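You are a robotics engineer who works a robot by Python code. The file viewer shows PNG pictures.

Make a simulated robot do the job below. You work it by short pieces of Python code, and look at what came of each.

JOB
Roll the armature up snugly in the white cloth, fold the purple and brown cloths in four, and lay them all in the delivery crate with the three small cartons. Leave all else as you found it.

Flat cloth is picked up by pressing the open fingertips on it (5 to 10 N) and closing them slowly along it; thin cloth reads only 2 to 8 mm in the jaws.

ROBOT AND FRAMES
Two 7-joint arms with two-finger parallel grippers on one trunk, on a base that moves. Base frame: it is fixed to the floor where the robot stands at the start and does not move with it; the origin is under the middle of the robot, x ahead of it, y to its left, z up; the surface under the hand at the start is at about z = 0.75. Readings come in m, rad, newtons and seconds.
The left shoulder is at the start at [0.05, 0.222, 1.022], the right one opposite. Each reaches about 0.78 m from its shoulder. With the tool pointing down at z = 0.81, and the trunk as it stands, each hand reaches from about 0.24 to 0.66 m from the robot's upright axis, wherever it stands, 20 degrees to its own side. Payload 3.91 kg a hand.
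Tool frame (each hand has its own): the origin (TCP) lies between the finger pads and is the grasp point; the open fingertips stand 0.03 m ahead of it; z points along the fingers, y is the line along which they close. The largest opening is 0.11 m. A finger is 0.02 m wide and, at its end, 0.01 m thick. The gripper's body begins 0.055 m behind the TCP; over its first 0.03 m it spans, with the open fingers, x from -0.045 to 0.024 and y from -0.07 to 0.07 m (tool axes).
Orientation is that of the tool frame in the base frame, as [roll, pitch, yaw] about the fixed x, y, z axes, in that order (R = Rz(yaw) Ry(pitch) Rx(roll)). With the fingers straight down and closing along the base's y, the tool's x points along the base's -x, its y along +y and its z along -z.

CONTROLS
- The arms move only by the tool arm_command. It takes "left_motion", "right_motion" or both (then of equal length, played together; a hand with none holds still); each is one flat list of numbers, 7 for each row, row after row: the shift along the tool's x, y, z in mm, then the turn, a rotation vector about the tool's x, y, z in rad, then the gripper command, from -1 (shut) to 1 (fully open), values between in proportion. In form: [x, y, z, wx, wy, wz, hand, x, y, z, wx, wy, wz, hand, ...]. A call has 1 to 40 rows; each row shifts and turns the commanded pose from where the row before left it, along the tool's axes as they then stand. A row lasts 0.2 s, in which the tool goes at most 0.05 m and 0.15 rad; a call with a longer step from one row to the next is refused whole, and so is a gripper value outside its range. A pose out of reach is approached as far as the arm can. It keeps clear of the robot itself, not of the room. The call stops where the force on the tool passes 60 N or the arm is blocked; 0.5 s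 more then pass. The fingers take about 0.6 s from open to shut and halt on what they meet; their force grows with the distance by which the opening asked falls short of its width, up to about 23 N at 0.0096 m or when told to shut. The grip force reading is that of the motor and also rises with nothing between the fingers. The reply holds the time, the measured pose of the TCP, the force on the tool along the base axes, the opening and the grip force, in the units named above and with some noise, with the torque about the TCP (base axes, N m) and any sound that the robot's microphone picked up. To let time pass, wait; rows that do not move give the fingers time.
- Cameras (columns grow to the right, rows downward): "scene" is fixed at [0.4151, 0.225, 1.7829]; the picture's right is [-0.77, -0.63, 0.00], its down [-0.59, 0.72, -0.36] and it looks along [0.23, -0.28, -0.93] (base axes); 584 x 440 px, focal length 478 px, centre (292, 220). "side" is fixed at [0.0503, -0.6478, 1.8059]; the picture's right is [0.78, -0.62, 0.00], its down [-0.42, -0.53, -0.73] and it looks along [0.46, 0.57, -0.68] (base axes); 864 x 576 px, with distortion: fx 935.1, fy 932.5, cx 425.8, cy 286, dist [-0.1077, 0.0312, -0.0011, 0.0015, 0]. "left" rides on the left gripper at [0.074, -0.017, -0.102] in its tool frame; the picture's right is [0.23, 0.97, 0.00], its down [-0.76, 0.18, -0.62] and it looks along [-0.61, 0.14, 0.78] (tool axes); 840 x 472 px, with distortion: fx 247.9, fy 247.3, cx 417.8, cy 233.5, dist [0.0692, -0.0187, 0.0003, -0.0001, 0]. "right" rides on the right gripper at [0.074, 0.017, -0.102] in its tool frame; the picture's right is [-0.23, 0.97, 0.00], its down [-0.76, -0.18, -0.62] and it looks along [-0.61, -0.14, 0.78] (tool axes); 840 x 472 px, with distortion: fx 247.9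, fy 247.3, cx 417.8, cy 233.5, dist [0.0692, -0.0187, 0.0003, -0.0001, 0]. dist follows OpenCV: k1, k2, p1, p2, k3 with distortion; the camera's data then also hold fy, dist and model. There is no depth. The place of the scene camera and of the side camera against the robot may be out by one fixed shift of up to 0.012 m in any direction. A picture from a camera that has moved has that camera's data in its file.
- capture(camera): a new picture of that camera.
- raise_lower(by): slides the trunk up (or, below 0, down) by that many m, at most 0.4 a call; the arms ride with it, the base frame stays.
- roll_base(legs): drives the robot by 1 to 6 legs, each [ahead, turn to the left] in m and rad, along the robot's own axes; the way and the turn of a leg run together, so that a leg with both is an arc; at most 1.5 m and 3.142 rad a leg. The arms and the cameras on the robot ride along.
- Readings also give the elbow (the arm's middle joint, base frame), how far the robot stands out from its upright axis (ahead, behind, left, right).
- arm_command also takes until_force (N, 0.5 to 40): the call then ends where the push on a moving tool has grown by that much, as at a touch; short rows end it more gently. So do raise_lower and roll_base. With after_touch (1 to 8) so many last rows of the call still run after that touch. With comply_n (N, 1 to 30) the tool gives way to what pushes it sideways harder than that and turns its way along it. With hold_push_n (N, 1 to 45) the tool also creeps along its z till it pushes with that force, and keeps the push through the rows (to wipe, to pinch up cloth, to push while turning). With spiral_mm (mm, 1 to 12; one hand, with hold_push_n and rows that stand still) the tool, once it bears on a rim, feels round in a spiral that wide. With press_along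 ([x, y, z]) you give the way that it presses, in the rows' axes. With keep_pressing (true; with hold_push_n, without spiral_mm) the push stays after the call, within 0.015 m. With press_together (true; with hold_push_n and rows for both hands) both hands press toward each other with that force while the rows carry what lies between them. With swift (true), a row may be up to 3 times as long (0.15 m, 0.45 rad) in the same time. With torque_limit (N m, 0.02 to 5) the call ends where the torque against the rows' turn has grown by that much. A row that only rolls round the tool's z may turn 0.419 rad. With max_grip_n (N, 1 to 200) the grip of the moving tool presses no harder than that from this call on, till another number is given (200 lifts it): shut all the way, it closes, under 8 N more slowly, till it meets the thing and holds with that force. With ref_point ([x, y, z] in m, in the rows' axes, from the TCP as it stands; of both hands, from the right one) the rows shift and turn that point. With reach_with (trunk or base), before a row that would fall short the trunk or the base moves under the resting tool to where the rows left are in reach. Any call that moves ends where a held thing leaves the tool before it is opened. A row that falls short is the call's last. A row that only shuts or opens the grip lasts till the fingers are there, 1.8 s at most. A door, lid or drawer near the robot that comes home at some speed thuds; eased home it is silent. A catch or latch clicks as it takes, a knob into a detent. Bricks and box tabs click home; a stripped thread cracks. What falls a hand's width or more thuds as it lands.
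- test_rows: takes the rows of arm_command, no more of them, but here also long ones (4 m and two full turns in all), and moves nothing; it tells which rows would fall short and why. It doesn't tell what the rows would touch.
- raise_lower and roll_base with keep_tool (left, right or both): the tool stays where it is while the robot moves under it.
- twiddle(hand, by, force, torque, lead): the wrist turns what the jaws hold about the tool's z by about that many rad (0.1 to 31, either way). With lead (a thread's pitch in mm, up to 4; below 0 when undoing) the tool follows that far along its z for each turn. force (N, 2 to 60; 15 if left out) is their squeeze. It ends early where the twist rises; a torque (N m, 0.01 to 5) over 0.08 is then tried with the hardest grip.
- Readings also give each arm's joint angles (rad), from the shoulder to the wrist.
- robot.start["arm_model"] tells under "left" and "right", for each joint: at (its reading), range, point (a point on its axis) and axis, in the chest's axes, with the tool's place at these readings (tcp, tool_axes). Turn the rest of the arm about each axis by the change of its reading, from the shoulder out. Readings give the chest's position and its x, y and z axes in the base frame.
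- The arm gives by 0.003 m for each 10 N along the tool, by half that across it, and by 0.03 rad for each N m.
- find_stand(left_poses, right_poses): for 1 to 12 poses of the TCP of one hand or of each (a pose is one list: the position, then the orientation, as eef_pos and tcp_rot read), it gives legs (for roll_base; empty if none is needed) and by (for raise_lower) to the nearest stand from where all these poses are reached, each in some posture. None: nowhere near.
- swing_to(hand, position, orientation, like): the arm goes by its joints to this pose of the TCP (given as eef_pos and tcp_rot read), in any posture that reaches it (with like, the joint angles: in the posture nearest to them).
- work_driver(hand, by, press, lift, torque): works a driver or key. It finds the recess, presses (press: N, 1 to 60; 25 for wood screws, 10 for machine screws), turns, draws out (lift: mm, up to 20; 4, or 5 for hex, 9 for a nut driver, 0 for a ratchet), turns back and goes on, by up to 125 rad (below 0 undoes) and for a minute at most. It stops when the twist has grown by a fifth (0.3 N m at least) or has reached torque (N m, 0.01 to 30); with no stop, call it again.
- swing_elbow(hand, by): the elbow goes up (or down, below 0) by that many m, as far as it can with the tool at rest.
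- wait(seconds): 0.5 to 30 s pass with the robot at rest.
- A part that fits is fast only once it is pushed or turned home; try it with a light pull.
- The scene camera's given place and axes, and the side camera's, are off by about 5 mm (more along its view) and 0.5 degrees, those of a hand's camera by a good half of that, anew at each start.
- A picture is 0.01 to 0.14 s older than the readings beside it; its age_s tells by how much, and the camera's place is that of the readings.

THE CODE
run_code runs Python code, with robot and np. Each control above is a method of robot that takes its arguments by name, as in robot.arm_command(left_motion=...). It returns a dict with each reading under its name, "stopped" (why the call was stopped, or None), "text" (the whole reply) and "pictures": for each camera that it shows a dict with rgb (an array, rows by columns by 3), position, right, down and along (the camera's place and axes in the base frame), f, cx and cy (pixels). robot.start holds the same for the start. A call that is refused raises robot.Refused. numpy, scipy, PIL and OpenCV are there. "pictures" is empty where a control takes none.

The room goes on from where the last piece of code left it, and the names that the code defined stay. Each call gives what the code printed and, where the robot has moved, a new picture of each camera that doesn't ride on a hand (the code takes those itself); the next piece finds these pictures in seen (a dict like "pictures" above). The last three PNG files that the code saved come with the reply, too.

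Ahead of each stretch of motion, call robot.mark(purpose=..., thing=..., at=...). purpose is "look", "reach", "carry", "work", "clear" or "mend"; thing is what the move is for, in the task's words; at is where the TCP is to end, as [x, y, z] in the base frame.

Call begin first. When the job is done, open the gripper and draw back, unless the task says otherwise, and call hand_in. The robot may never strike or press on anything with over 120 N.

Request:
begin()

```text
The code runs in /workdir/runs/start0.
time: 0.0
left_eef_pos: [0.3653, 0.1715, 0.9668]
left_tcp_rot: [-3.142, 0.0, -3.142]
left_ft_force: [0.0, 0.0, 0.0]
left_torque: [0.0, 0.0, 0.0]
left_width: 0.1099
left_gripper_force: 0.0
left_joint angles: [2.03, 0.836, -1.634, 2.014, 1.969, -1.688, 1.194]
left_elbow: [0.243, 0.43, 1.115]
right_eef_pos: [0.4059, -0.1948, 0.9222]
right_tcp_rot: [3.142, 0.0, -3.142]
right_ft_force: [0.0, 0.0, 0.0]
right_torque: [0.0, 0.0, 0.0]
right_width: 0.1099
right_gripper_force: 0.0
right_joint angles: [1.4, 0.787, -1.042, 1.922, -1.546, 1.993, -2.033]
right_elbow: [0.271, -0.421, 0.994]
trunk travel left (down, up): [-0.264, 0.219]
robot x, y, heading: [0.0016, -0.0005, -0.001]
stands out: [0.45, 0.29, 0.49, 0.49]
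chest position: [-0.0, 0.0, 1.0217]
chest axes: [[1.0, 0.0, 0.0], [0.0, 1.0, 0.0], [0.0, 0.0, 1.0]]
at 0 s; pictures: scene, side
```

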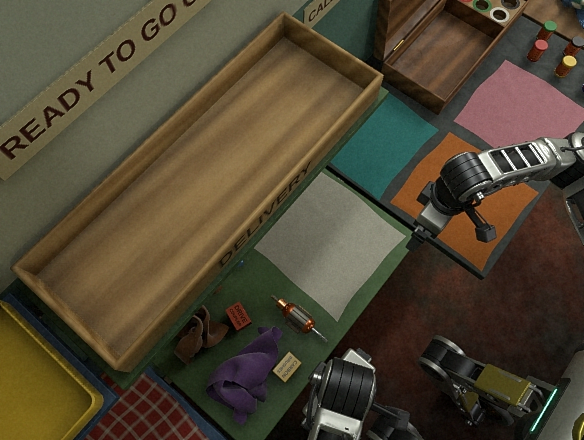

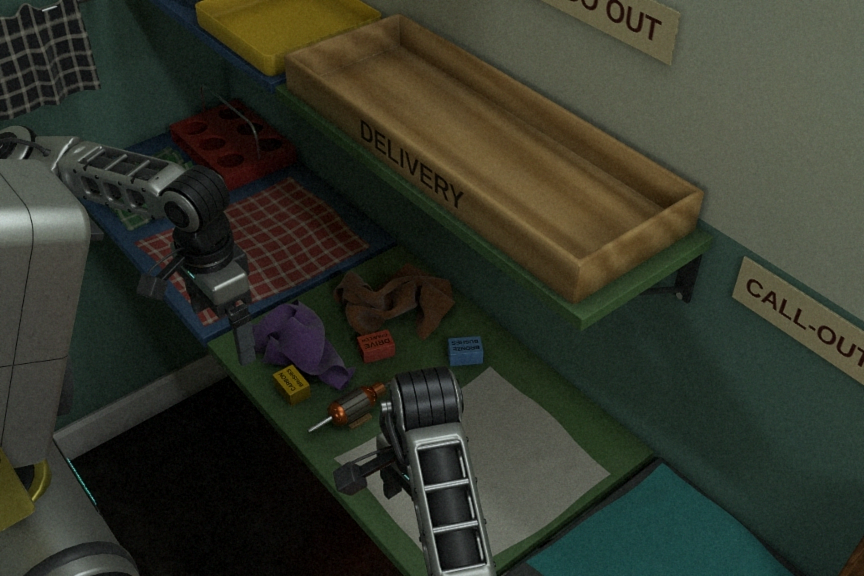

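```python
import numpy as np, cv2, json
from PIL import Image
print(robot.start.keys())
for k,v in robot.start.items():
    if k not in('pictures','text'): print(k, v)
P={}
for c in ['scene','side','left','right']:
    r=robot.capture(camera=c)
    P[c]=r['pictures'][c]
    print(c,{k:v for k,v in P[c].items() if k!='rgb'})
def save(img,name,scale=1,gain=1.0,crop=None):
    a=img
    if crop: a=a[crop[1]:crop[3],crop[0]:crop[2]]
    a=np.clip(255*(a/255.)**(1/gain),0,255).astype(np.uint8)
    if scale!=1: a=cv2.resize(a,None,fx=scale,fy=scale,interpolation=cv2.INTER_CUBIC)
    Image.fromarray(a).save(name)
save(P['left']['rgb'],'l.png',1.5,1.4)
save(P['right']['rgb'],'r.png',1.5,1.4)
save(P['side']['rgb'],'s.png',3,1.5,(200,230,680,576))
```

```text
dict_keys(['stopped', 'text', 'time', 'left_eef_pos', 'left_tcp_rot', 'left_ft_force', 'left_torque', 'left_width', 'left_gripper_force', 'left_joint angles', 'left_elbow', 'right_eef_pos', 'right_tcp_rot', 'right_ft_force', 'right_torque', 'right_width', 'right_gripper_force', 'right_joint angles', 'right_elbow', 'trunk travel left (down, up)', 'robot x, y, heading', 'stands out', 'chest position', 'chest axes', 'pictures', 'arm_model'])
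stopped None
time 0.0
left_eef_pos [0.3653, 0.1715, 0.9668]
left_tcp_rot [-3.142, 0.0, -3.142]
left_ft_force [0.0, 0.0, 0.0]
left_torque [0.0, 0.0, 0.0]
left_width 0.1099
left_gripper_force 0.0
left_joint angles [2.03, 0.836, -1.634, 2.014, 1.969, -1.688, 1.194]
left_elbow [0.243, 0.43, 1.115]
right_eef_pos [0.4059, -0.1948, 0.9222]
right_tcp_rot [3.142, 0.0, -3.142]
right_ft_force [0.0, 0.0, 0.0]
right_torque [0.0, 0.0, 0.0]
right_width 0.1099
right_gripper_force 0.0
right_joint angles [1.4, 0.787, -1.042, 1.922, -1.546, 1.993, -2.033]
right_elbow [0.271, -0.421, 0.994]
trunk travel left (down, up) [-0.264, 0.219]
robot x, y, heading [0.0016, -0.0005, -0.001]
stands out [0.45, 0.29, 0.49, 0.49]
chest position [-0.0, 0.0, 1.0217]
chest axes [[1.0, 0.0, 0.0], [0.0, 1.0, 0.0], [0.0, 0.0, 1.0]]
arm_model {'left': {'at': [2.02929, 0.83584, -1.63433, 2.01446, 1.96856, -1.68826, 1.19311], 'range': [[-1.15192, 2.96706], [-0.40143, 2.56563], [-2.56563, 2.56563], [0.03491, 2.51327], [-2.86234, 2.86234], [-2.00713, 2.00713], [-3.00197, 3.00197]], 'point': [[0.05, 0.1578, 0.0], [0.05, 0.2222, 0.0], [0.1037, 0.2885, 0.0265], [0.2428, 0.4296, 0.0937], [0.2934, 0.3522, 0.1122], [0.3653, 0.1715, 0.1351], [0.3652, 0.1715, 0.0801]], 'axis': [[0.0, -1.0, 0.0], [-0.4425, 0.0, 0.8967], [-0.6014, -0.7418, -0.2968], [0.3994, 0.0426, -0.9158], [-0.3669, 0.9229, -0.1171], [-0.9293, -0.3694, 0.0006], [0.0006, 0.0001, 1.0]], 'slides': [False, False, False, False, False, False, False], 'tcp': [0.3652, 0.1715, -0.0549], 'tool_axes': [[-1.0, -0.0007, 0.0006], [-0.0007, 1.0, -0.0001], [-0.0006, -0.0001, -1.0]]}, 'right': {'at': [1.39923, 0.78662, -1.04231, 1.92178, -1.54671, 1.99352, -2.03348], 'range': [[-1.15192, 2.96706], [-0.40143, 2.56563], [-2.56563, 2.56563], [0.03491, 2.51327], [-2.86234, 2.86234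], [-2.00713, 2.00713], [-3.00197, 3.00197]], 'point': [[0.05, -0.1578, 0.0], [0.05, -0.2222, 0.0], [0.1121, -0.2855, -0.0108], [0.2709, -0.4207, -0.028], [0.3262, -0.3546, 0.0102], [0.406, -0.1948, 0.0905], [0.4059, -0.1948, 0.0355]], 'axis': [[0.0, -1.0, 0.0], [-0.1707, 0.0, -0.9853], [0.6958, -0.708, -0.1205], [-0.2044, -0.3561, 0.9118], [0.4073, 0.8161, 0.41], [-0.8948, 0.4465, 0.0001], [-0.0002, -0.0001, -1.0]], 'slides': [False, False, False, False, False, False, False], 'tcp': [0.4059, -0.1948, -0.0995], 'tool_axes': [[-1.0, 0.0002, 0.0002], [0.0002, 1.0, -0.0001], [-0.0002, -0.0001, -1.0]]}}
scene {'position': array([0.4151, 0.225 , 1.7829]), 'right': array([-0.7726, -0.6349,  0.    ]), 'down': array([-0.5928,  0.7213, -0.3582]), 'along': array([ 0.2274, -0.2767, -0.9337]), 'f': 477.8, 'cx': 292.0, 'cy': 220.0, 'age_s': 0.125}
side {'position': array([ 0.0503, -0.6478,  1.8059]), 'right': array([ 0.7808, -0.6248,  0.    ]), 'down': array([-0.4247, -0.5308, -0.7334]), 'along': array([ 0.4582,  0.5726, -0.6798]), 'f': 935.1, 'cx': 425.8, 'cy': 286.0, 'fy': 932.5, 'dist': array([-0.1077,  0.0312, -0.0011,  0.0015,  0.    ]), 'model': 'radial', 'age_s': 0.111}
left {'position': array([0.2913, 0.1546, 1.0698]), 'right': array([-0.2276,  0.9738, -0.0012]), 'down': array([0.7622, 0.1789, 0.6222]), 'along': array([ 0.6061,  0.1408, -0.7828]), 'f': 247.9, 'cx': 417.8, 'cy': 233.5, 'fy': 247.3, 'dist': array([ 0.0692, -0.0187,  0.0003, -0.0001,  0.    ]), 'model': 'radial', 'age_s': 0.122}
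right {'position': array([ 0.3323, -0.1767,  1.0243]), 'right': array([ 0.2276,  0.9738, -0.0016]), 'down': array([ 0.7618, -0.177 ,  0.6231]), 'along': array([ 0.6064, -0.143 , -0.7822]), 'f': 247.9, 'cx': 417.8, 'cy': 233.5, 'fy': 247.3, 'dist': array([ 0.0692, -0.0187,  0.0003, -0.0001,  0.    ]), 'model': 'radial', 'age_s': 0.098}
at 0 s; pictures: l.png, r.png, s.png
```

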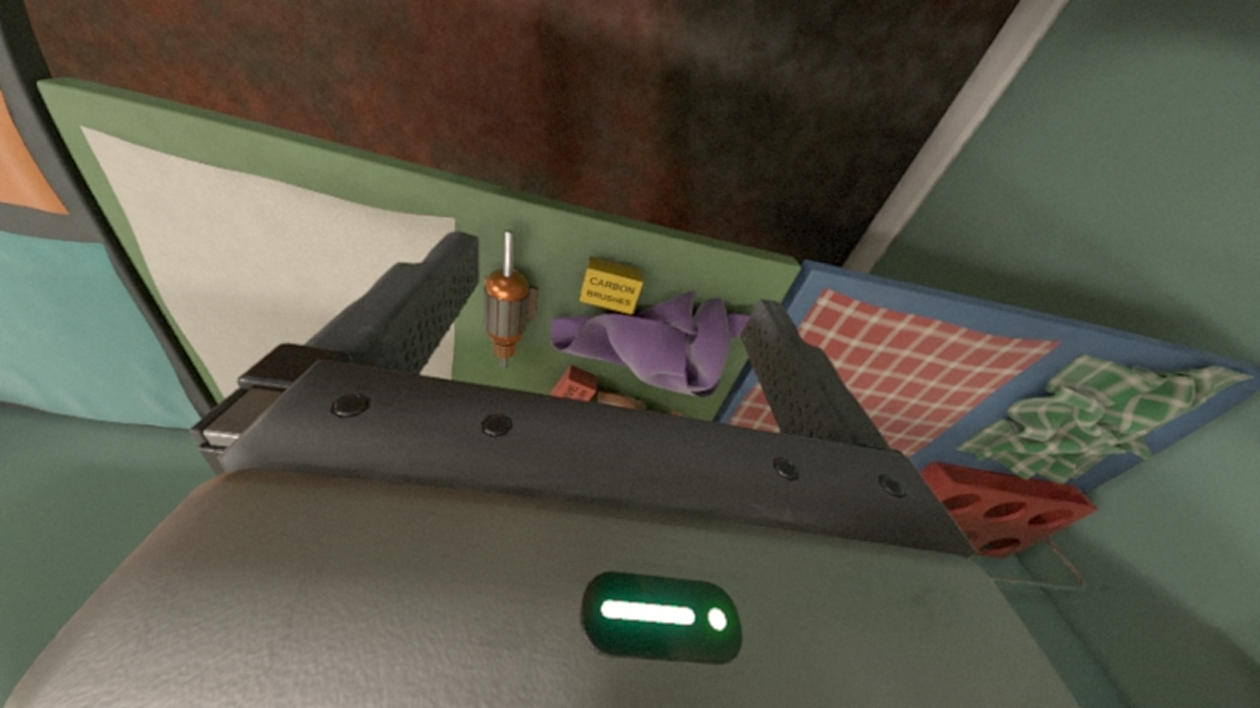

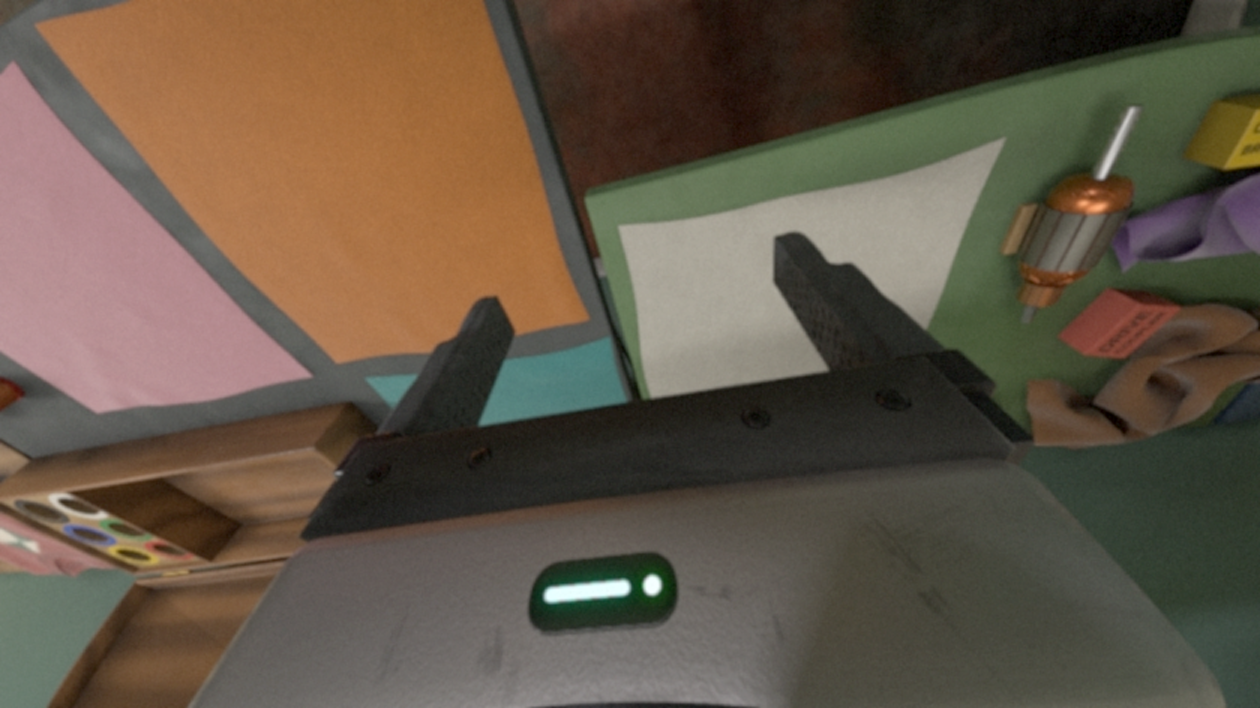

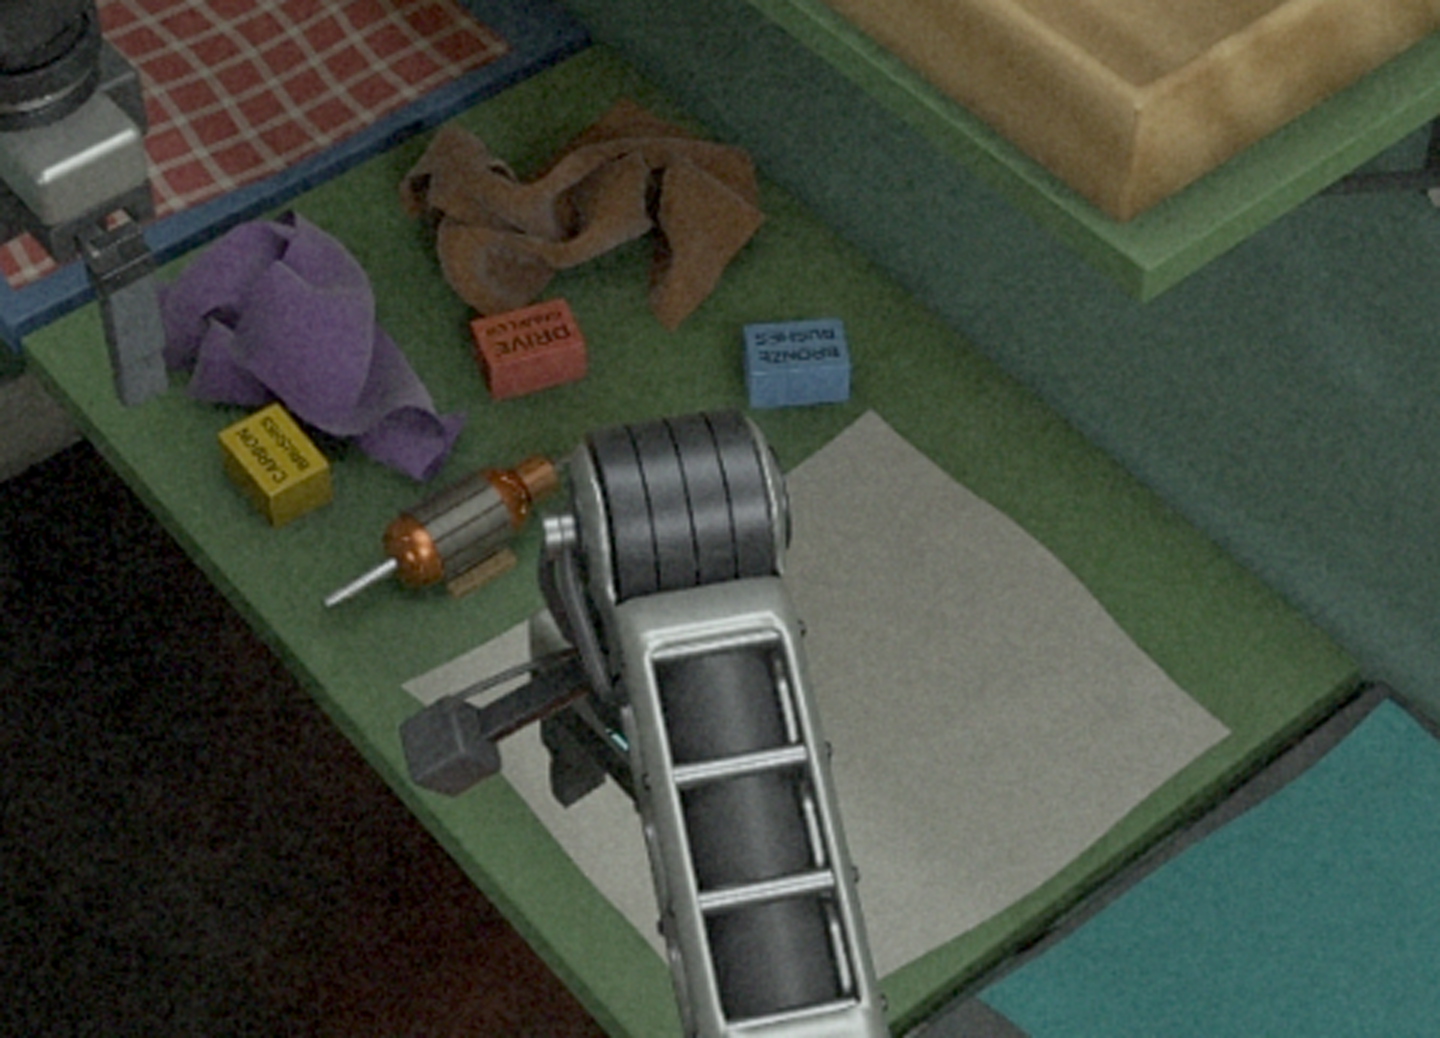

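```python
def Kd(p):
    K=np.array([[p['f'],0,p['cx']],[0,p.get('fy',p['f']),p['cy']],[0,0,1.]])
    return K,np.array(p.get('dist',np.zeros(5)),float)
def Rc(p): return np.array([p['right'],p['down'],p['along']],float)
def ray(p,u,v):
    K,d=Kd(p)
    x=cv2.undistortPointsIter(np.array([[[u,v]]],float),K,d,None,None,(3,50,1e-9))[0,0]
    r=Rc(p).T@np.array([x[0],x[1],1.]); return np.array(p['position'],float),r/np.linalg.norm(r)
def onz(p,u,v,z):
    o,r=ray(p,u,v); return o+r*(z-o[2])/r[2]
def proj(p,X):
    K,d=Kd(p); X=np.atleast_2d(X).astype(float)
    Y=(X-p['position'])@Rc(p).T
    return cv2.projectPoints(Y,np.zeros(3),np.zeros(3),K,d)[0][:,0]
def tri(*obs):
    A=np.zeros((3,3));b=np.zeros(3);rs=[]
    for p,u,v in obs:
        o,r=ray(p,u,v);M=np.eye(3)-np.outer(r,r);A+=M;b+=M@o;rs.append((o,M))
    X=np.linalg.solve(A,b)
    return X.round(4),[round(float(np.linalg.norm(M@(X-o))),4) for o,M in rs]
def ortho(p,z,x0,x1,y0,y1,res=0.001,gain=1.4):
    # picture up = +x, picture left=+y
    xs=np.arange(x1,x0,-res);ys=np.arange(y1,y0,-res)
    X,Y=np.meshgrid(xs,ys,indexing='ij')
    pts=np.stack([X.ravel(),Y.ravel(),np.full(X.size,z)],1)
    K,d=Kd(p);C=(pts-p['position'])@Rc(p).T
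    zz=np.maximum(C[:,2],1e-4);a=C[:,0]/zz;b=C[:,1]/zz;r2=a*a+b*b
    bad=(C[:,2]<1e-3)|(r2>4.5)
    k=1+d[0]*r2+d[1]*r2*r2
    u=(a*k+2*d[2]*a*b+d[3]*(r2+2*a*a))*K[0,0]+K[0,2]; v=(b*k+d[2]*(r2+2*b*b)+2*d[3]*a*b)*K[1,1]+K[1,2]
    u[bad]=-10;v[bad]=-10
    im=cv2.remap(p['rgb'],u.reshape(X.shape).astype(np.float32),v.reshape(X.shape).astype(np.float32),cv2.INTER_CUBIC)
    im=np.clip(255*(im/255.)**(1/gain),0,255).astype(np.uint8).copy()
    ov=im.copy()
    for x in np.arange(np.ceil(x0/.05)*.05,x1,.05):
        r=int(round((x1-x)/res));cv2.line(ov,(0,r),(im.shape[1],r),(255,255,255),1)
    for y in np.arange(np.ceil(y0/.05)*.05,y1,.05):
        c=int(round((y1-y)/res));cv2.line(ov,(c,0),(c,im.shape[0]),(255,255,255),1)
    im=cv2.addWeighted(im,.78,ov,.22,0)
    for x in np.arange(np.ceil(x0/.05)*.05,x1,.05):
        r=int(round((x1-x)/res));cv2.putText(im,'%.2f'%x,(0,r),0,.4,(255,255,0),1)
    for y in np.arange(np.ceil(y0/.05)*.05,y1,.05):
        c=int(round((y1-y)/res));cv2.putText(im,'%.2f'%y,(c-15,12),0,.4,(0,255,255),1)
    return im
def avg(c,n=6):
    ps=[robot.capture(camera=c)['pictures'][c] for i in range(n)]
    p=dict(ps[-1]);p['rgb']=np.mean([q['rgb'] for q in ps],0).round().astype(np.uint8);return p
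P0={c:avg(c) for c in ['scene','side','left','right']}
save(P0['scene']['rgb'],'a.png',2.5,1.5)
save(P0['side']['rgb'],'b.png',2,1.6)
```

```text
at 0 s; pictures: a.png, b.png
```

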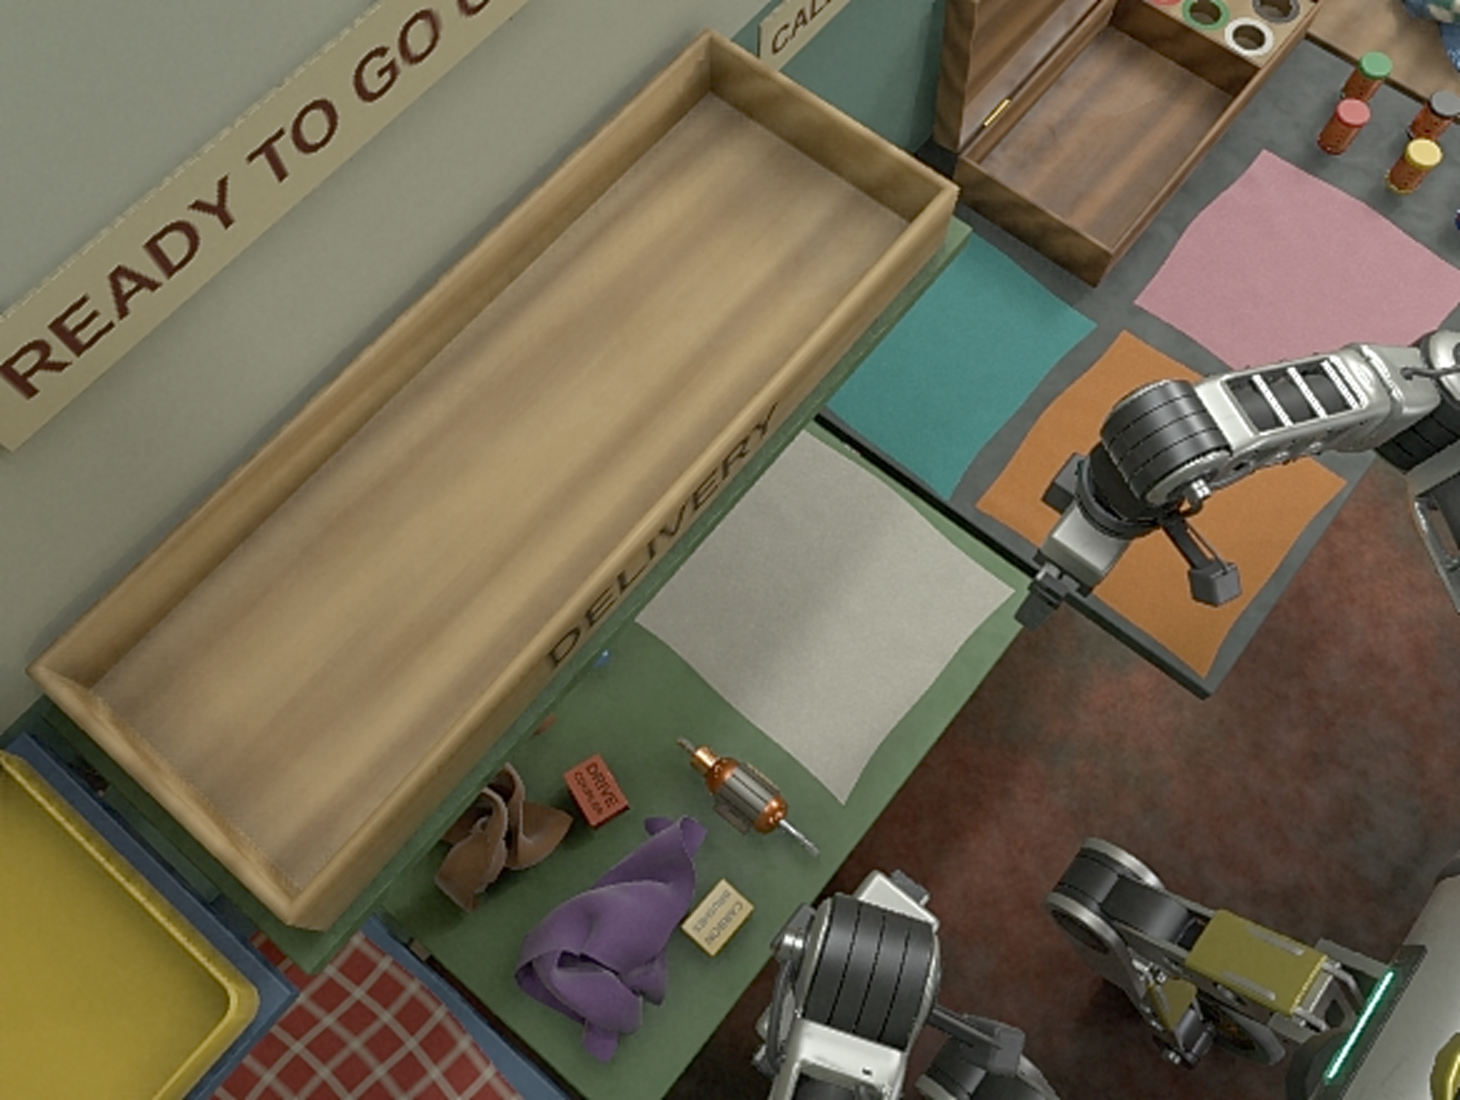

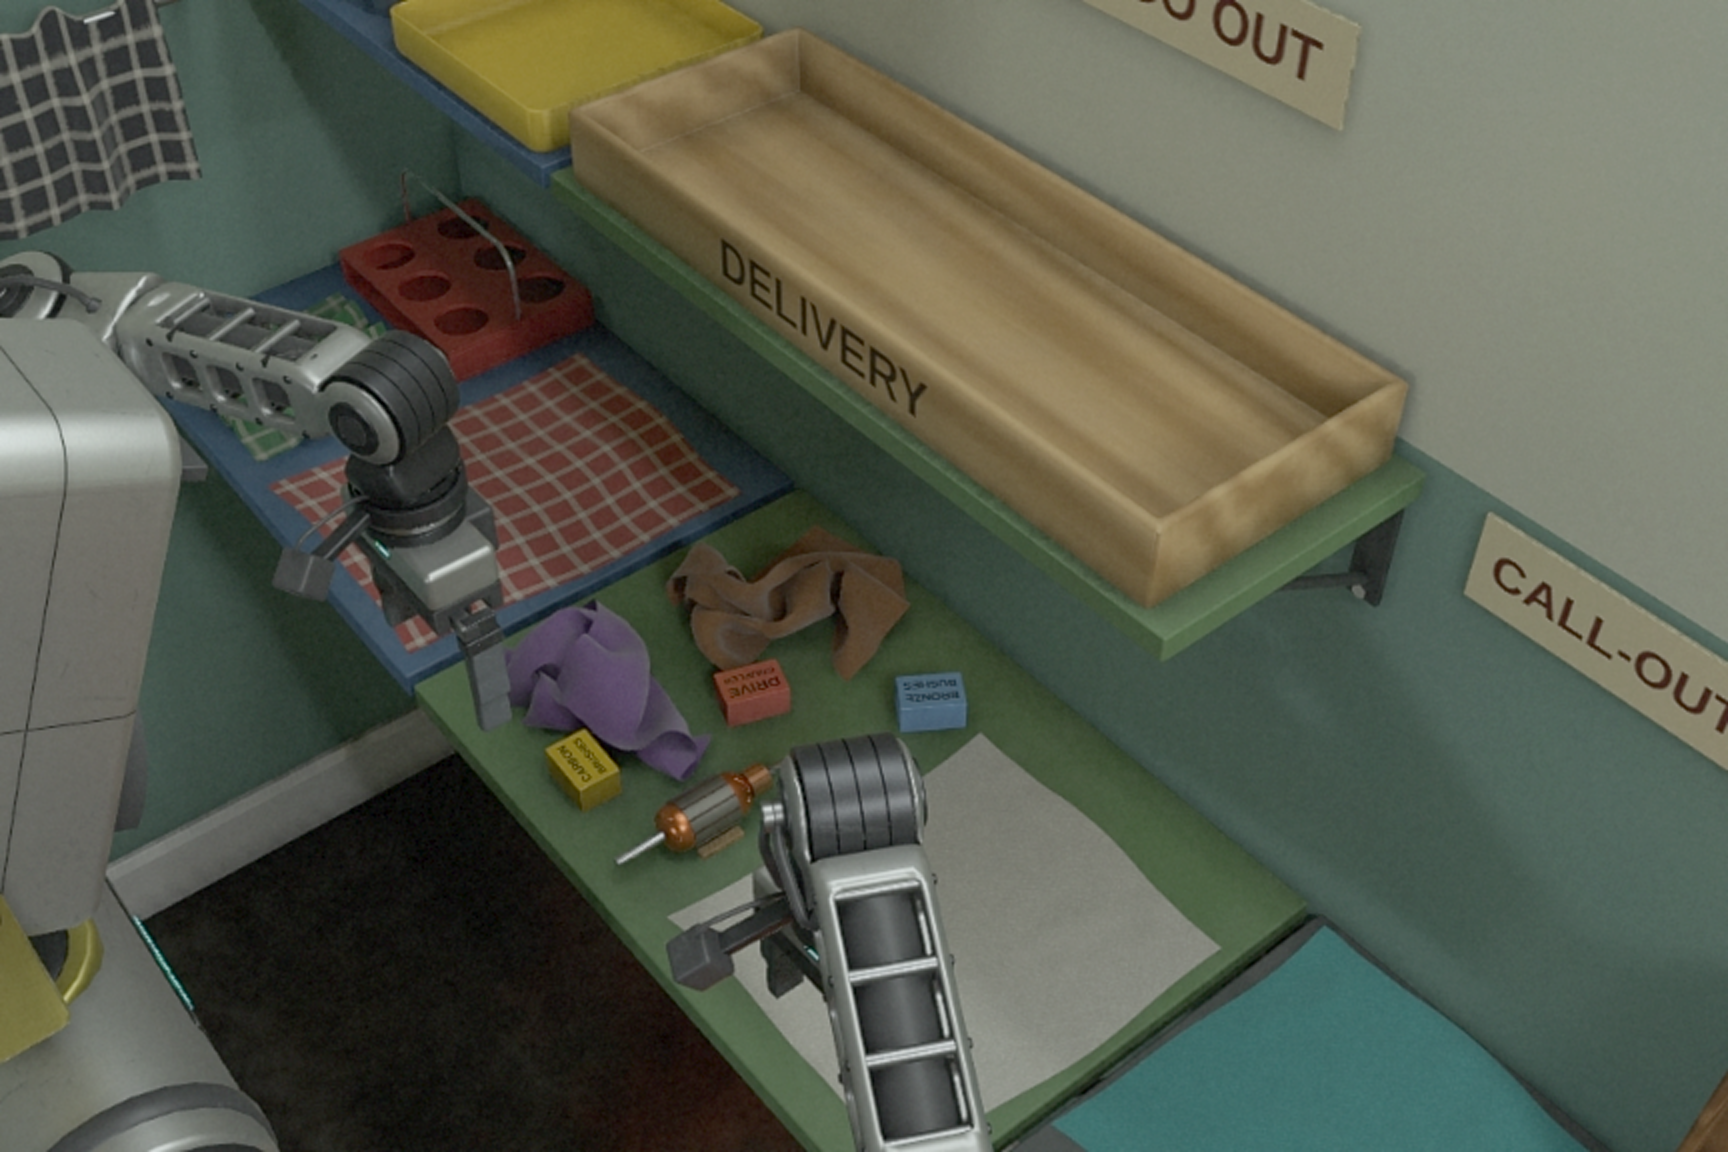

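```python
def sc(U,V): return (P0['scene'],(U+.5)/2.5-.5,(V+.5)/2.5-.5)
def sd(U,V): return (P0['side'],(U+.5)/2-.5,(V+.5)/2-.5)
def lf(U,V): return (P0['left'],(U+.5)/1.5-.5,(V+.5)/1.5-.5)
def rt(U,V): return (P0['right'],(U+.5)/1.5-.5,(V+.5)/1.5-.5)
print('crate top near right',tri(sc(957,190),sd(1160,528)))
print('crate top far right',tri(sc(709,30),sd(1409,383)))
print('crate top far left',tri(sc(27,668),sd(801,28)))
print('crate top near left',tri(sc(293,925),sd(570,111)))
print('crate floor far left',tri(sc(88,692),sd(800,91)))
print('shelf top near right',tri(sc(972,228),sd(1165,636)))
print('shelf top near left',tri(sc(316,974),sd(553,176)))
print('crate bottom near right',sd(1150,606),onz(*sd(1150,606),1.1))
print('white near left',tri(sc(845,803),sd(668,917)),tri(lf(454,218),rt(1005,138)),tri(sc(845,803),sd(668,917),lf(454,218),rt(1005,138)))
print('white far left',tri(sc(636,622),sd(981,733)))
print('white far right',tri(sc(806,432),sd(1221,947)))
print('white near right',tri(sc(1015,591),lf(81,126),rt(619,226)),tri(lf(81,126),rt(619,226)))
print('shaft tip',tri(sc(817,853),sd(618,862)),tri(lf(508,232),rt(1134,109)))
print('shaft other',tri(sc(681,741),lf(503,366),rt(1026,321)))
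print('table near right',tri(lf(38,82),rt(586,196)))
print('table near left',tri(lf(800,265),sd(414,688)))
for c in ['scene','side','left','right']:
    Image.fromarray(ortho(P0[c],0.75,0.25,0.9,-0.35,0.5)).save('o_%s.png'%c)
```

```text
crate top near right (array([ 0.5972, -0.2074,  1.2011]), [0.0012, 0.0012])
crate top far right (array([ 0.7883, -0.2081,  1.2009]), [0.0009, 0.0009])
crate top far left (array([0.7869, 0.3267, 1.2008]), [0.0029, 0.0029])
crate top near left (array([0.5943, 0.3268, 1.2009]), [0.0016, 0.0016])
crate floor far left (array([0.7813, 0.3224, 1.1546]), [0.0025, 0.0025])
shelf top near right (array([ 0.5887, -0.2284,  1.1484]), [0.002, 0.002])
shelf top near left (array([0.5854, 0.345 , 1.1464]), [0.0011, 0.0011])
crate bottom near right ({'position': array([ 0.0503, -0.6478,  1.8059]), 'right': array([ 0.7808, -0.6248,  0.    ]), 'down': array([-0.4247, -0.5308, -0.7334]), 'along': array([ 0.4582,  0.5726, -0.6798]), 'f': 935.1, 'cx': 425.8, 'cy': 286.0, 'fy': 932.5, 'dist': array([-0.1077,  0.0312, -0.0011,  0.0015,  0.    ]), 'model': 'radial', 'age_s': 0.111, 'rgb': array([[[ 43,  60,  51],
        [ 44,  62,  53],
        [ 42,  59,  51],
        ...,
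        [ 96, 104,  85],
        [ 94, 101,  84],
        [ 93, 100,  83]],

       [[ 44,  62,  53],
        [ 42,  61,  51],
        [ 43,  61,  52],
        ...,
        [ 95, 103,  85],
        [ 94, 103,  85],
        [ 93, 100,  84]],

       [[ 43,  60,  53],
        [ 41,  59,  51],
        [ 41,  59,  51],
        ...,
        [ 96, 104,  87],
        [ 95, 103,  86],
        [ 96, 102,  87]],

       ...,

       [[ 62,  66,  57],
        [ 60,  65,  56],
        [ 60,  65,  56],
        ...,
        [ 48,  30,  15],
        [ 48,  30,  14],
        [ 51,  33,  15]],

       [[ 59,  64,  54],
        [ 60,  65,  56],
        [ 60,  65,  56],
        ...,
        [ 47,  30,  14],
        [ 48,  31,  15],
        [ 51,  32,  15]],

       [[ 60,  65,  56],
        [ 61,  65,  57],
        [ 61,  65,  56],
        ...,
        [ 48,  32,  16],
        [ 50,  32,  16],
        [ 53,  35,  17]]], shape=(576, 864, 3), dtype=uint8)}, 574.75, 302.75) [ 0.63615763 -0.17589481  1.1       ]
white near left (array([0.4408, 0.0385, 0.7591]), [0.0033, 0.0033]) (array([0.4319, 0.0387, 0.7528]), [0.0001, 0.0001]) (array([0.4368, 0.0389, 0.7535]), [0.0076, 0.0042, 0.005, 0.0048])
white far left (array([0.6952, 0.0256, 0.7755]), [0.0136, 0.0136])
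white far right (array([ 0.6949, -0.2194,  0.7714]), [0.0128, 0.0128])
white near right (array([ 0.4326, -0.2112,  0.7505]), [0.0091, 0.0051, 0.0066]) (array([ 0.4253, -0.2049,  0.7577]), [0.0006, 0.0006])
shaft tip (array([0.4338, 0.0884, 0.7759]), [0.0028, 0.0028]) (array([0.4253, 0.0865, 0.7714]), [0.0005, 0.0005])
shaft other (array([0.5785, 0.0874, 0.7672]), [0.0059, 0.003, 0.0056])
table near right (array([ 0.4013, -0.2222,  0.7559]), [0.0003, 0.0003])
table near left (array([0.4011, 0.333 , 0.7689]), [0.0026, 0.0026])
at 0 s; pictures: o_side.png, o_left.png, o_right.png
```

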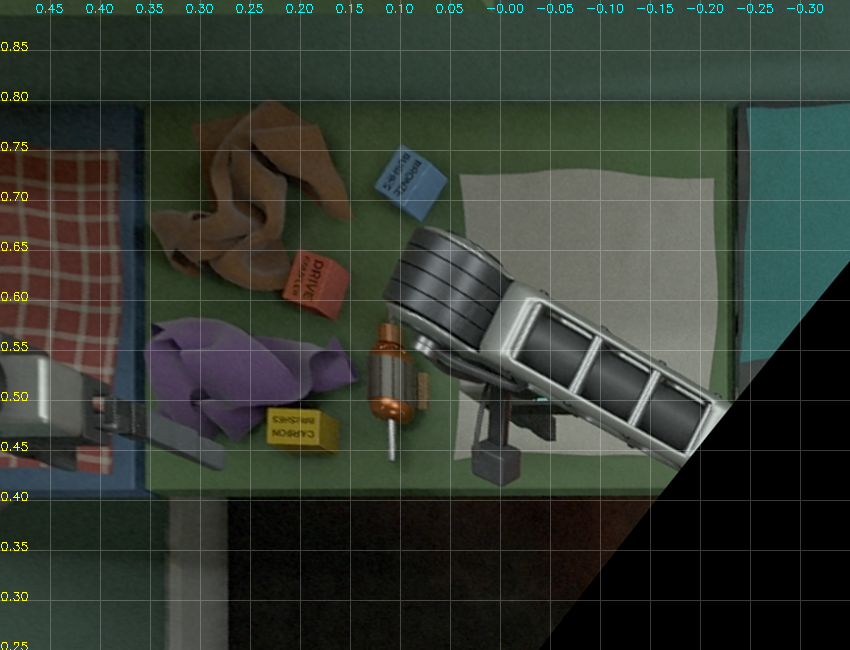

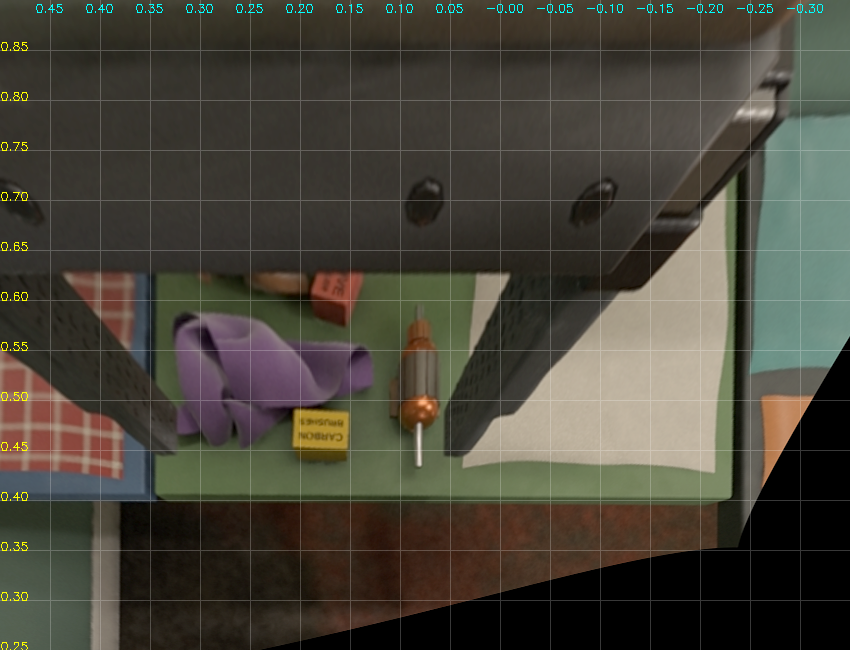

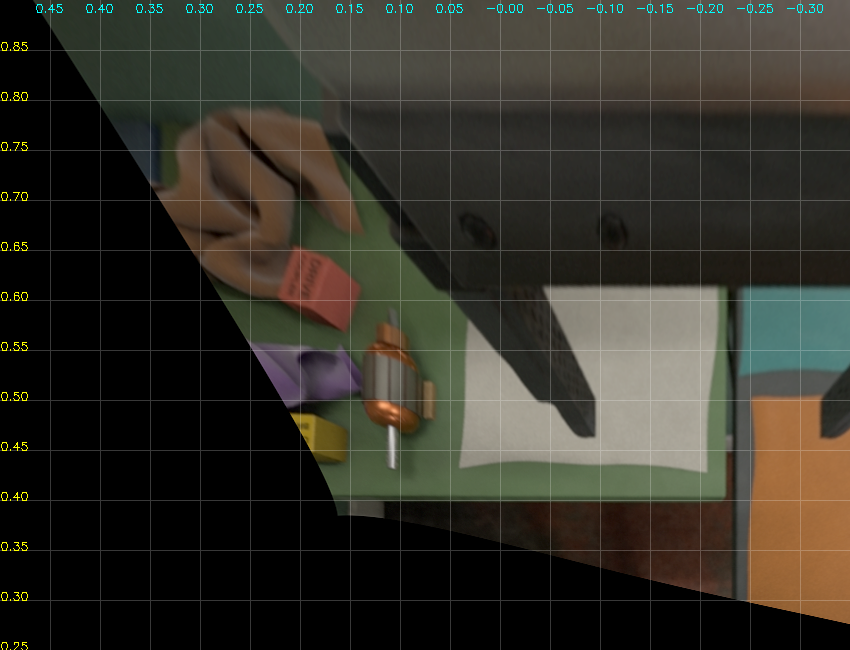

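```python
def ortho2(p,z,x0,x1,y0,y1,res=0.0004,gain=1.4,step=0.02):
    xs=np.arange(x1,x0,-res);ys=np.arange(y1,y0,-res)
    X,Y=np.meshgrid(xs,ys,indexing='ij')
    pts=np.stack([X.ravel(),Y.ravel(),np.full(X.size,z)],1)
    K,d=Kd(p);C=(pts-p['position'])@Rc(p).T
    zz=np.maximum(C[:,2],1e-4);a=C[:,0]/zz;b=C[:,1]/zz;r2=a*a+b*b
    bad=(C[:,2]<1e-3)|(r2>4.5)
    k=1+d[0]*r2+d[1]*r2*r2
    u=(a*k+2*d[2]*a*b+d[3]*(r2+2*a*a))*K[0,0]+K[0,2]; v=(b*k+d[2]*(r2+2*b*b)+2*d[3]*a*b)*K[1,1]+K[1,2]
    u[bad]=-10;v[bad]=-10
    im=cv2.remap(p['rgb'],u.reshape(X.shape).astype(np.float32),v.reshape(X.shape).astype(np.float32),cv2.INTER_CUBIC)
    im=np.clip(255*(im/255.)**(1/gain),0,255).astype(np.uint8).copy()
    ov=im.copy()
    gx=np.arange(np.ceil(x0/step-1e-6)*step,x1,step);gy=np.arange(np.ceil(y0/step-1e-6)*step,y1,step)
    for x in gx:
        r=int(round((x1-x)/res));cv2.line(ov,(0,r),(im.shape[1],r),(255,255,255),1)
    for y in gy:
        c=int(round((y1-y)/res));cv2.line(ov,(c,0),(c,im.shape[0]),(255,255,255),1)
    im=cv2.addWeighted(im,.8,ov,.2,0)
    for x in gx:
        r=int(round((x1-x)/res));cv2.putText(im,'%.2f'%x,(0,r+4),0,.4,(255,255,0),1)
    for y in gy:
        c=int(round((y1-y)/res));cv2.putText(im,'%.2f'%y,(c-15,12),0,.4,(0,255,255),1)
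    return im
Image.fromarray(np.hstack([ortho2(P0[c],0.771,0.40,0.62,0.02,0.15) for c in ['left','right','scene','side']])).save('a.png')
Image.fromarray(ortho2(P0['scene'],0.75,0.1,0.85,-0.4,0.45,0.001,1.5,0.05)).save('b.png')
print('wheel front',onz(*sc(1050,880),0.15),onz(*sc(1090,840),0.2), 'body',onz(*sc(1420,950),0.3))
print('gray corner',onz(*sc(1208,690),0.76))
from scipy.spatial.transform import Rotation as Rot, Slerp
AM=robot.start['arm_model']
def fk(side,q,chest=np.array([0,0,1.0217])):
    m=AM[side];R=np.eye(3);t=np.zeros(3);pts=[]
    for i in range(7):
        p=np.array(m['point'][i]);a=np.array(m['axis'][i]);a=a/np.linalg.norm(a)
        pts.append(R@p+t+chest)
        Ri=Rot.from_rotvec(a*(q[i]-m['at'][i])).as_matrix()
        t=t+R@(p-Ri@p);R=R@Ri
    return R@np.array(m['tcp'])+t+chest, R@np.array(m['tool_axes']).T, np.array(pts)
for s in['left','right']:
    p,R,pts=fk(s,AM[s]['at']);print(p,np.linalg.norm(pts[3]-pts[1]),np.linalg.norm(pts[5]-pts[3]),np.linalg.norm(p-pts[5]))
d=[-np.pi,0,-np.pi]
print(robot.find_stand(left_poses=[[0.71,0.08,0.785]+d,[0.43,0.0,0.78]+d,[0.75,0.3,0.78]+d],right_poses=[[0.72,-0.085,0.785]+d,[0.43,-0.2,0.78]+d]))
print(robot.find_stand(left_poses=[[0.69,0.2,1.2]+d,[0.69,0.2,1.3]+d],right_poses=[[0.69,-0.085,1.2]+d]))
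```

```text
wheel front [ 0.1897396  -0.16655687  0.15      ] [ 0.18473265 -0.22947623  0.2       ] body [-0.17126518 -0.34083995  0.3       ]
gray corner [ 0.25739509 -0.24298682  0.76      ]
[0.3652 0.1715 0.9668] 0.29827217436428766 0.28867944159569103 0.1900000263157876
[ 0.4059 -0.1948  0.9222] 0.2983002849479028 0.28866082172681495 0.19000002631578772
{'stopped': None, 'text': 'legs: [[0.0, 0.321], [0.2372, 0.0], [0.0, -0.321]]\nby: 0.1', 'legs': [[0.0, 0.321], [0.2372, 0.0], [0.0, -0.321]], 'by': 0.1, 'pictures': {}}
{'stopped': None, 'text': 'legs: [[0.225, 0.0]]\nby: 0.2', 'legs': [[0.225, 0.0]], 'by': 0.2, 'pictures': {}}
at 0 s; pictures: scene, side, a.png, b.png
```

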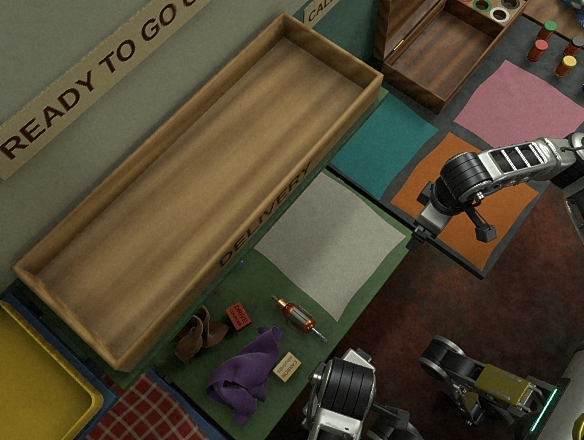

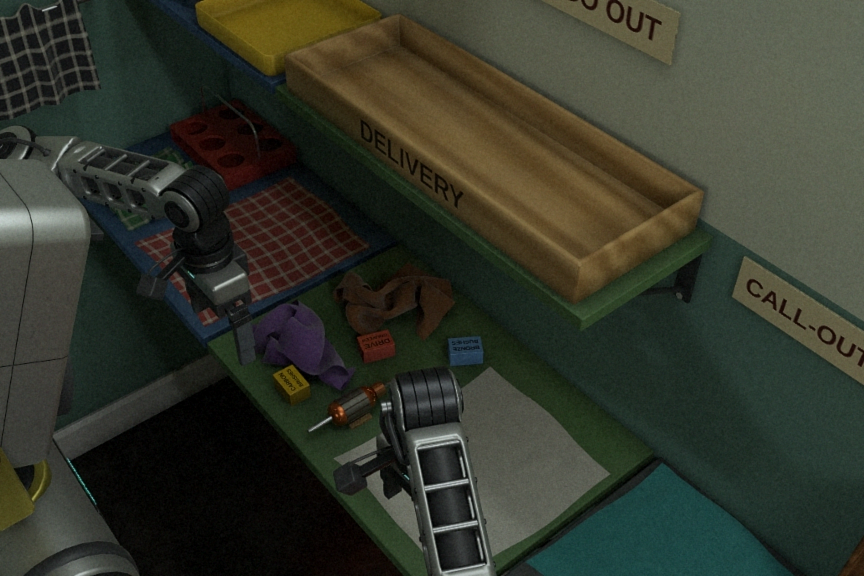

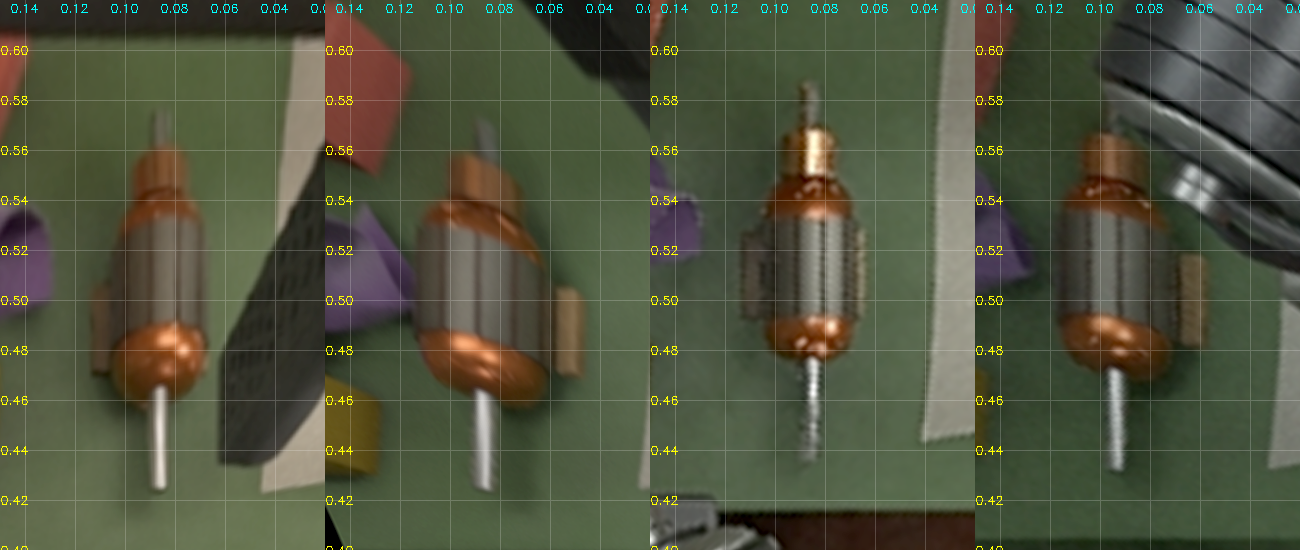

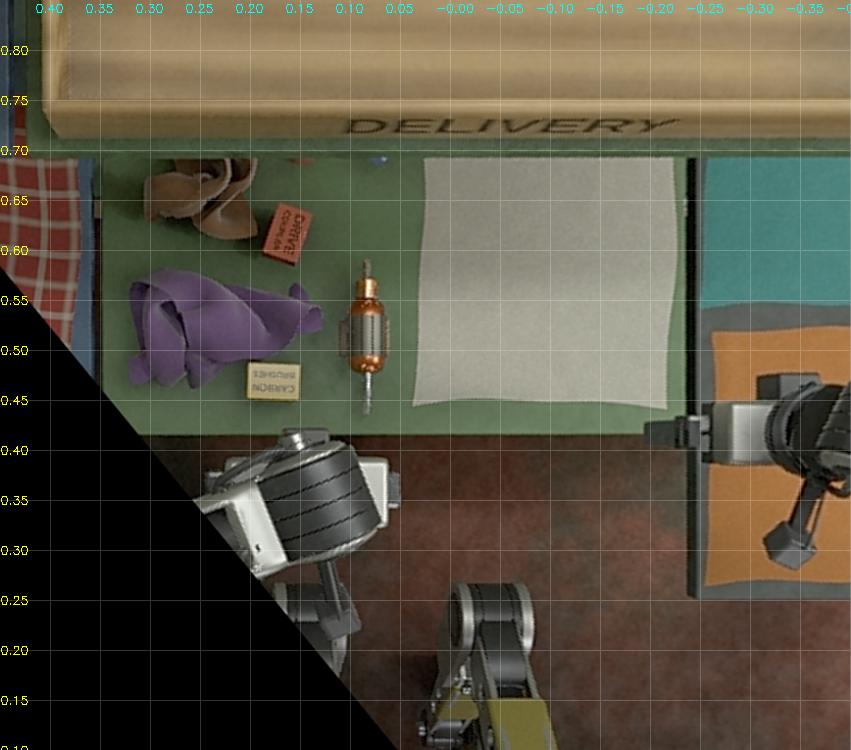

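```python
ST={'r':robot.start}
def upd(r):
    if 'left_eef_pos' in r: ST['r']=r
    return r
def pose(s):
    r=ST['r'];return np.array(r[s+'_eef_pos'],float),Rot.from_euler('xyz',r[s+'_tcp_rot']).as_matrix()
R0=np.array([[-1,0,0],[0,1,0],[0,0,-1.]])
def Rz(d): return Rot.from_euler('z',d,degrees=True).as_matrix()
def Ry(d): return Rot.from_euler('y',d,degrees=True).as_matrix()
def Rx(d): return Rot.from_euler('x',d,degrees=True).as_matrix()
def ori(yaw=0,back=0,side=0):
    # back>0: fingers point ahead (+x), hand leans toward the robot; side>0: fingers point to +y
    return Rx(side)@Ry(-back)@Rz(yaw)@R0
GW={'left':0.11,'right':0.11}
def gv(w): return float(np.clip(w/0.055-1,-1,1))
def tip(p,R): return np.array(p,float)-0.03*R[:,2]   # TCP for a fingertip point
def dense(s,wps,rnd=0.03,start=None):
    p,R=pose(s) if start is None else start
    Ps=[p];Rs=[R];Ws=[GW[s]]
    for w in wps:
        Ps.append(np.array(w[0],float) if w[0] is not None else Ps[-1]);Rs.append(w[1] if len(w)>1 and w[1] is not None else Rs[-1]);Ws.append(w[2] if len(w)>2 and w[2] is not None else Ws[-1])
    P=[];Q=[];W=[]
    for i in range(len(Ps)-1):
        rv=Rot.from_matrix(Rs[i].T@Rs[i+1]).as_rotvec()
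        L=max(np.linalg.norm(Ps[i+1]-Ps[i]),np.linalg.norm(rv)/3.2,1e-3);n=max(2,int(L/0.001))
        t=np.arange(n)/n
        P+=list(Ps[i]+t[:,None]*(Ps[i+1]-Ps[i]));Q+=list((Rot.from_matrix(Rs[i])*Rot.from_rotvec(t[:,None]*rv)).as_quat());W+=list(Ws[i]+t*(Ws[i+1]-Ws[i]))
    P.append(Ps[-1]);Q.append(Rot.from_matrix(Rs[-1]).as_quat());W.append(Ws[-1])
    P=np.array(P);Q=np.array(Q);W=np.array(W)
    for i in range(1,len(Q)):
        if Q[i]@Q[i-1]<0:Q[i]*=-1
    k=int(rnd/0.001)
    if k>0:
        n=len(P);P2=P.copy();Q2=Q.copy()
        for i in range(n):
            h=min(k,i,n-1-i);P2[i]=P[i-h:i+h+1].mean(0);Q2[i]=Q[i-h:i+h+1].mean(0)
        P=P2;Q=Q2/np.linalg.norm(Q2,axis=1)[:,None]
    return P,Q,W
def cost(D,v,w):
    P,Q,W=D;r=Rot.from_quat(Q)
    c=np.maximum(np.linalg.norm(np.diff(P,axis=0),axis=1)/v,(r[:-1].inv()*r[1:]).magnitude()/w)+1e-6
    return np.r_[0,np.cumsum(c)]
def prof(N,e=2):
    sp=np.ones(N)
    for i in range(min(e,N//2)):
        f=(i+1)/(e+1);sp[i]=min(sp[i],f+0.1);sp[N-1-i]=min(sp[N-1-i],f)
    return np.cumsum(sp)/sp.sum(),sp.sum()
def sample(D,C,N):
    P,Q,W=D;u=prof(N)[0]*C[-1];out=[]
    for x in u:
        q=np.array([np.interp(x,C,Q[:,j]) for j in range(4)])
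        out.append((np.array([np.interp(x,C,P[:,j]) for j in range(3)]),Rot.from_quat(q).as_matrix(),float(np.interp(x,C,W))))
    return out
def torows(start,seq):
    p,R=start;rows=[]
    for p2,R2,w in seq:
        rows+=list(R.T@(p2-p)*1000)+list(Rot.from_matrix(R.T@R2).as_rotvec())+[gv(w)];p,R=p2,R2
    return [float(x) for x in rows]
def brief(r):
    for s in['left','right']:
        p,R=pose(s)
        print(s,p.round(4),'z',R[:,2].round(2),'x',R[:,0].round(2),'w',r[s+'_width'],'g',r[s+'_gripper_force'],'F',r[s+'_ft_force'],'el',r[s+'_elbow'],'q',r[s+'_joint angles'])
    known=('time','left_','right_','trunk','robot x','stands','chest')
    ex=[l for l in r['text'].split('\n') if not l.startswith(known)]
    print('t',r['time'],'stopped',r['stopped'],'chest',r['chest position'],ex)
def plan(left=None,right=None,v=0.045,w=0.14,rnd=0.03):
    Ds={s:dense(s,x,rnd) for s,x in(('left',left),('right',right)) if x}
    Cs={s:cost(D,v,w) for s,D in Ds.items()}
    T=max(C[-1] for C in Cs.values());N=1
    while prof(N)[1]<T:N+=1
    return {s:sample(Ds[s],Cs[s],N) for s in Ds}
def play(seqs,test=False,quiet=False,start=None,**kw):
    N=len(next(iter(seqs.values())))
    rows={s:torows((start or {}).get(s,pose(s)),q) for s,q in seqs.items()}
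    if test:
        if N>40:
            k=int(np.ceil(N/40));rows={s:torows(pose(s),q[::-1][::k][::-1]) for s,q in seqs.items()}
        t=robot.test_rows(**{s+'_motion':x for s,x in rows.items()});print(N,'rows:',t['text']);return t
    for i in range(0,N,40):
        r=upd(robot.arm_command(**{s+'_motion':x[7*i:7*(i+40)] for s,x in rows.items()},**kw))
        if r['stopped']:break
    for s in seqs:GW[s]=seqs[s][-1][2]
    if not quiet or r['stopped']:brief(r)
    return r
def move(left=None,right=None,v=0.045,w=0.14,rnd=0.03,**kw): return play(plan(left,right,v,w,rnd),**kw)
def grip(left=None,right=None,n=1,**kw):
    return play({s:[pose(s)+(x,)]*n for s,x in(('left',left),('right',right)) if x is not None},**kw)
robot.mark(purpose='reach',thing='armature',at=[0.495,0.17,0.967])
r=upd(robot.roll_base(legs=[[0.13,0]],keep_tool='right'));brief(r);print(r['robot x, y, heading'])
P1={c:avg(c,4) for c in ['left','right']}
save(P1['left']['rgb'],'l.png',1.5,1.4)
Image.fromarray(ortho2(P1['left'],0.76,0.38,0.80,-0.05,0.38,0.0005)).save('a.png')
```

```text
left [0.4953 0.1714 0.9669] z [ 0.  0. -1.] x [-1.  0.  0.] w 0.1099 g 0.0 F [-1.0, -1.1, -3.0] el [0.373, 0.43, 1.115] q [2.03, 0.836, -1.634, 2.014, 1.969, -1.688, 1.194]
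right [ 0.4057 -0.1949  0.9218] z [-0. -0. -1.] x [-1.  0.  0.] w 0.1099 g 0.2 F [-1.1, -1.4, -1.8] el [0.3641, -0.456, 0.996] q [1.367, 0.955, -0.934, 2.419, -1.286, 1.965, -1.656]
t 3.3 stopped None chest [0.1302, 0.0, 1.0217] []
[0.1332, 0.0009, 0.0]
at 3 s; pictures: scene, side, l.png, a.png
```

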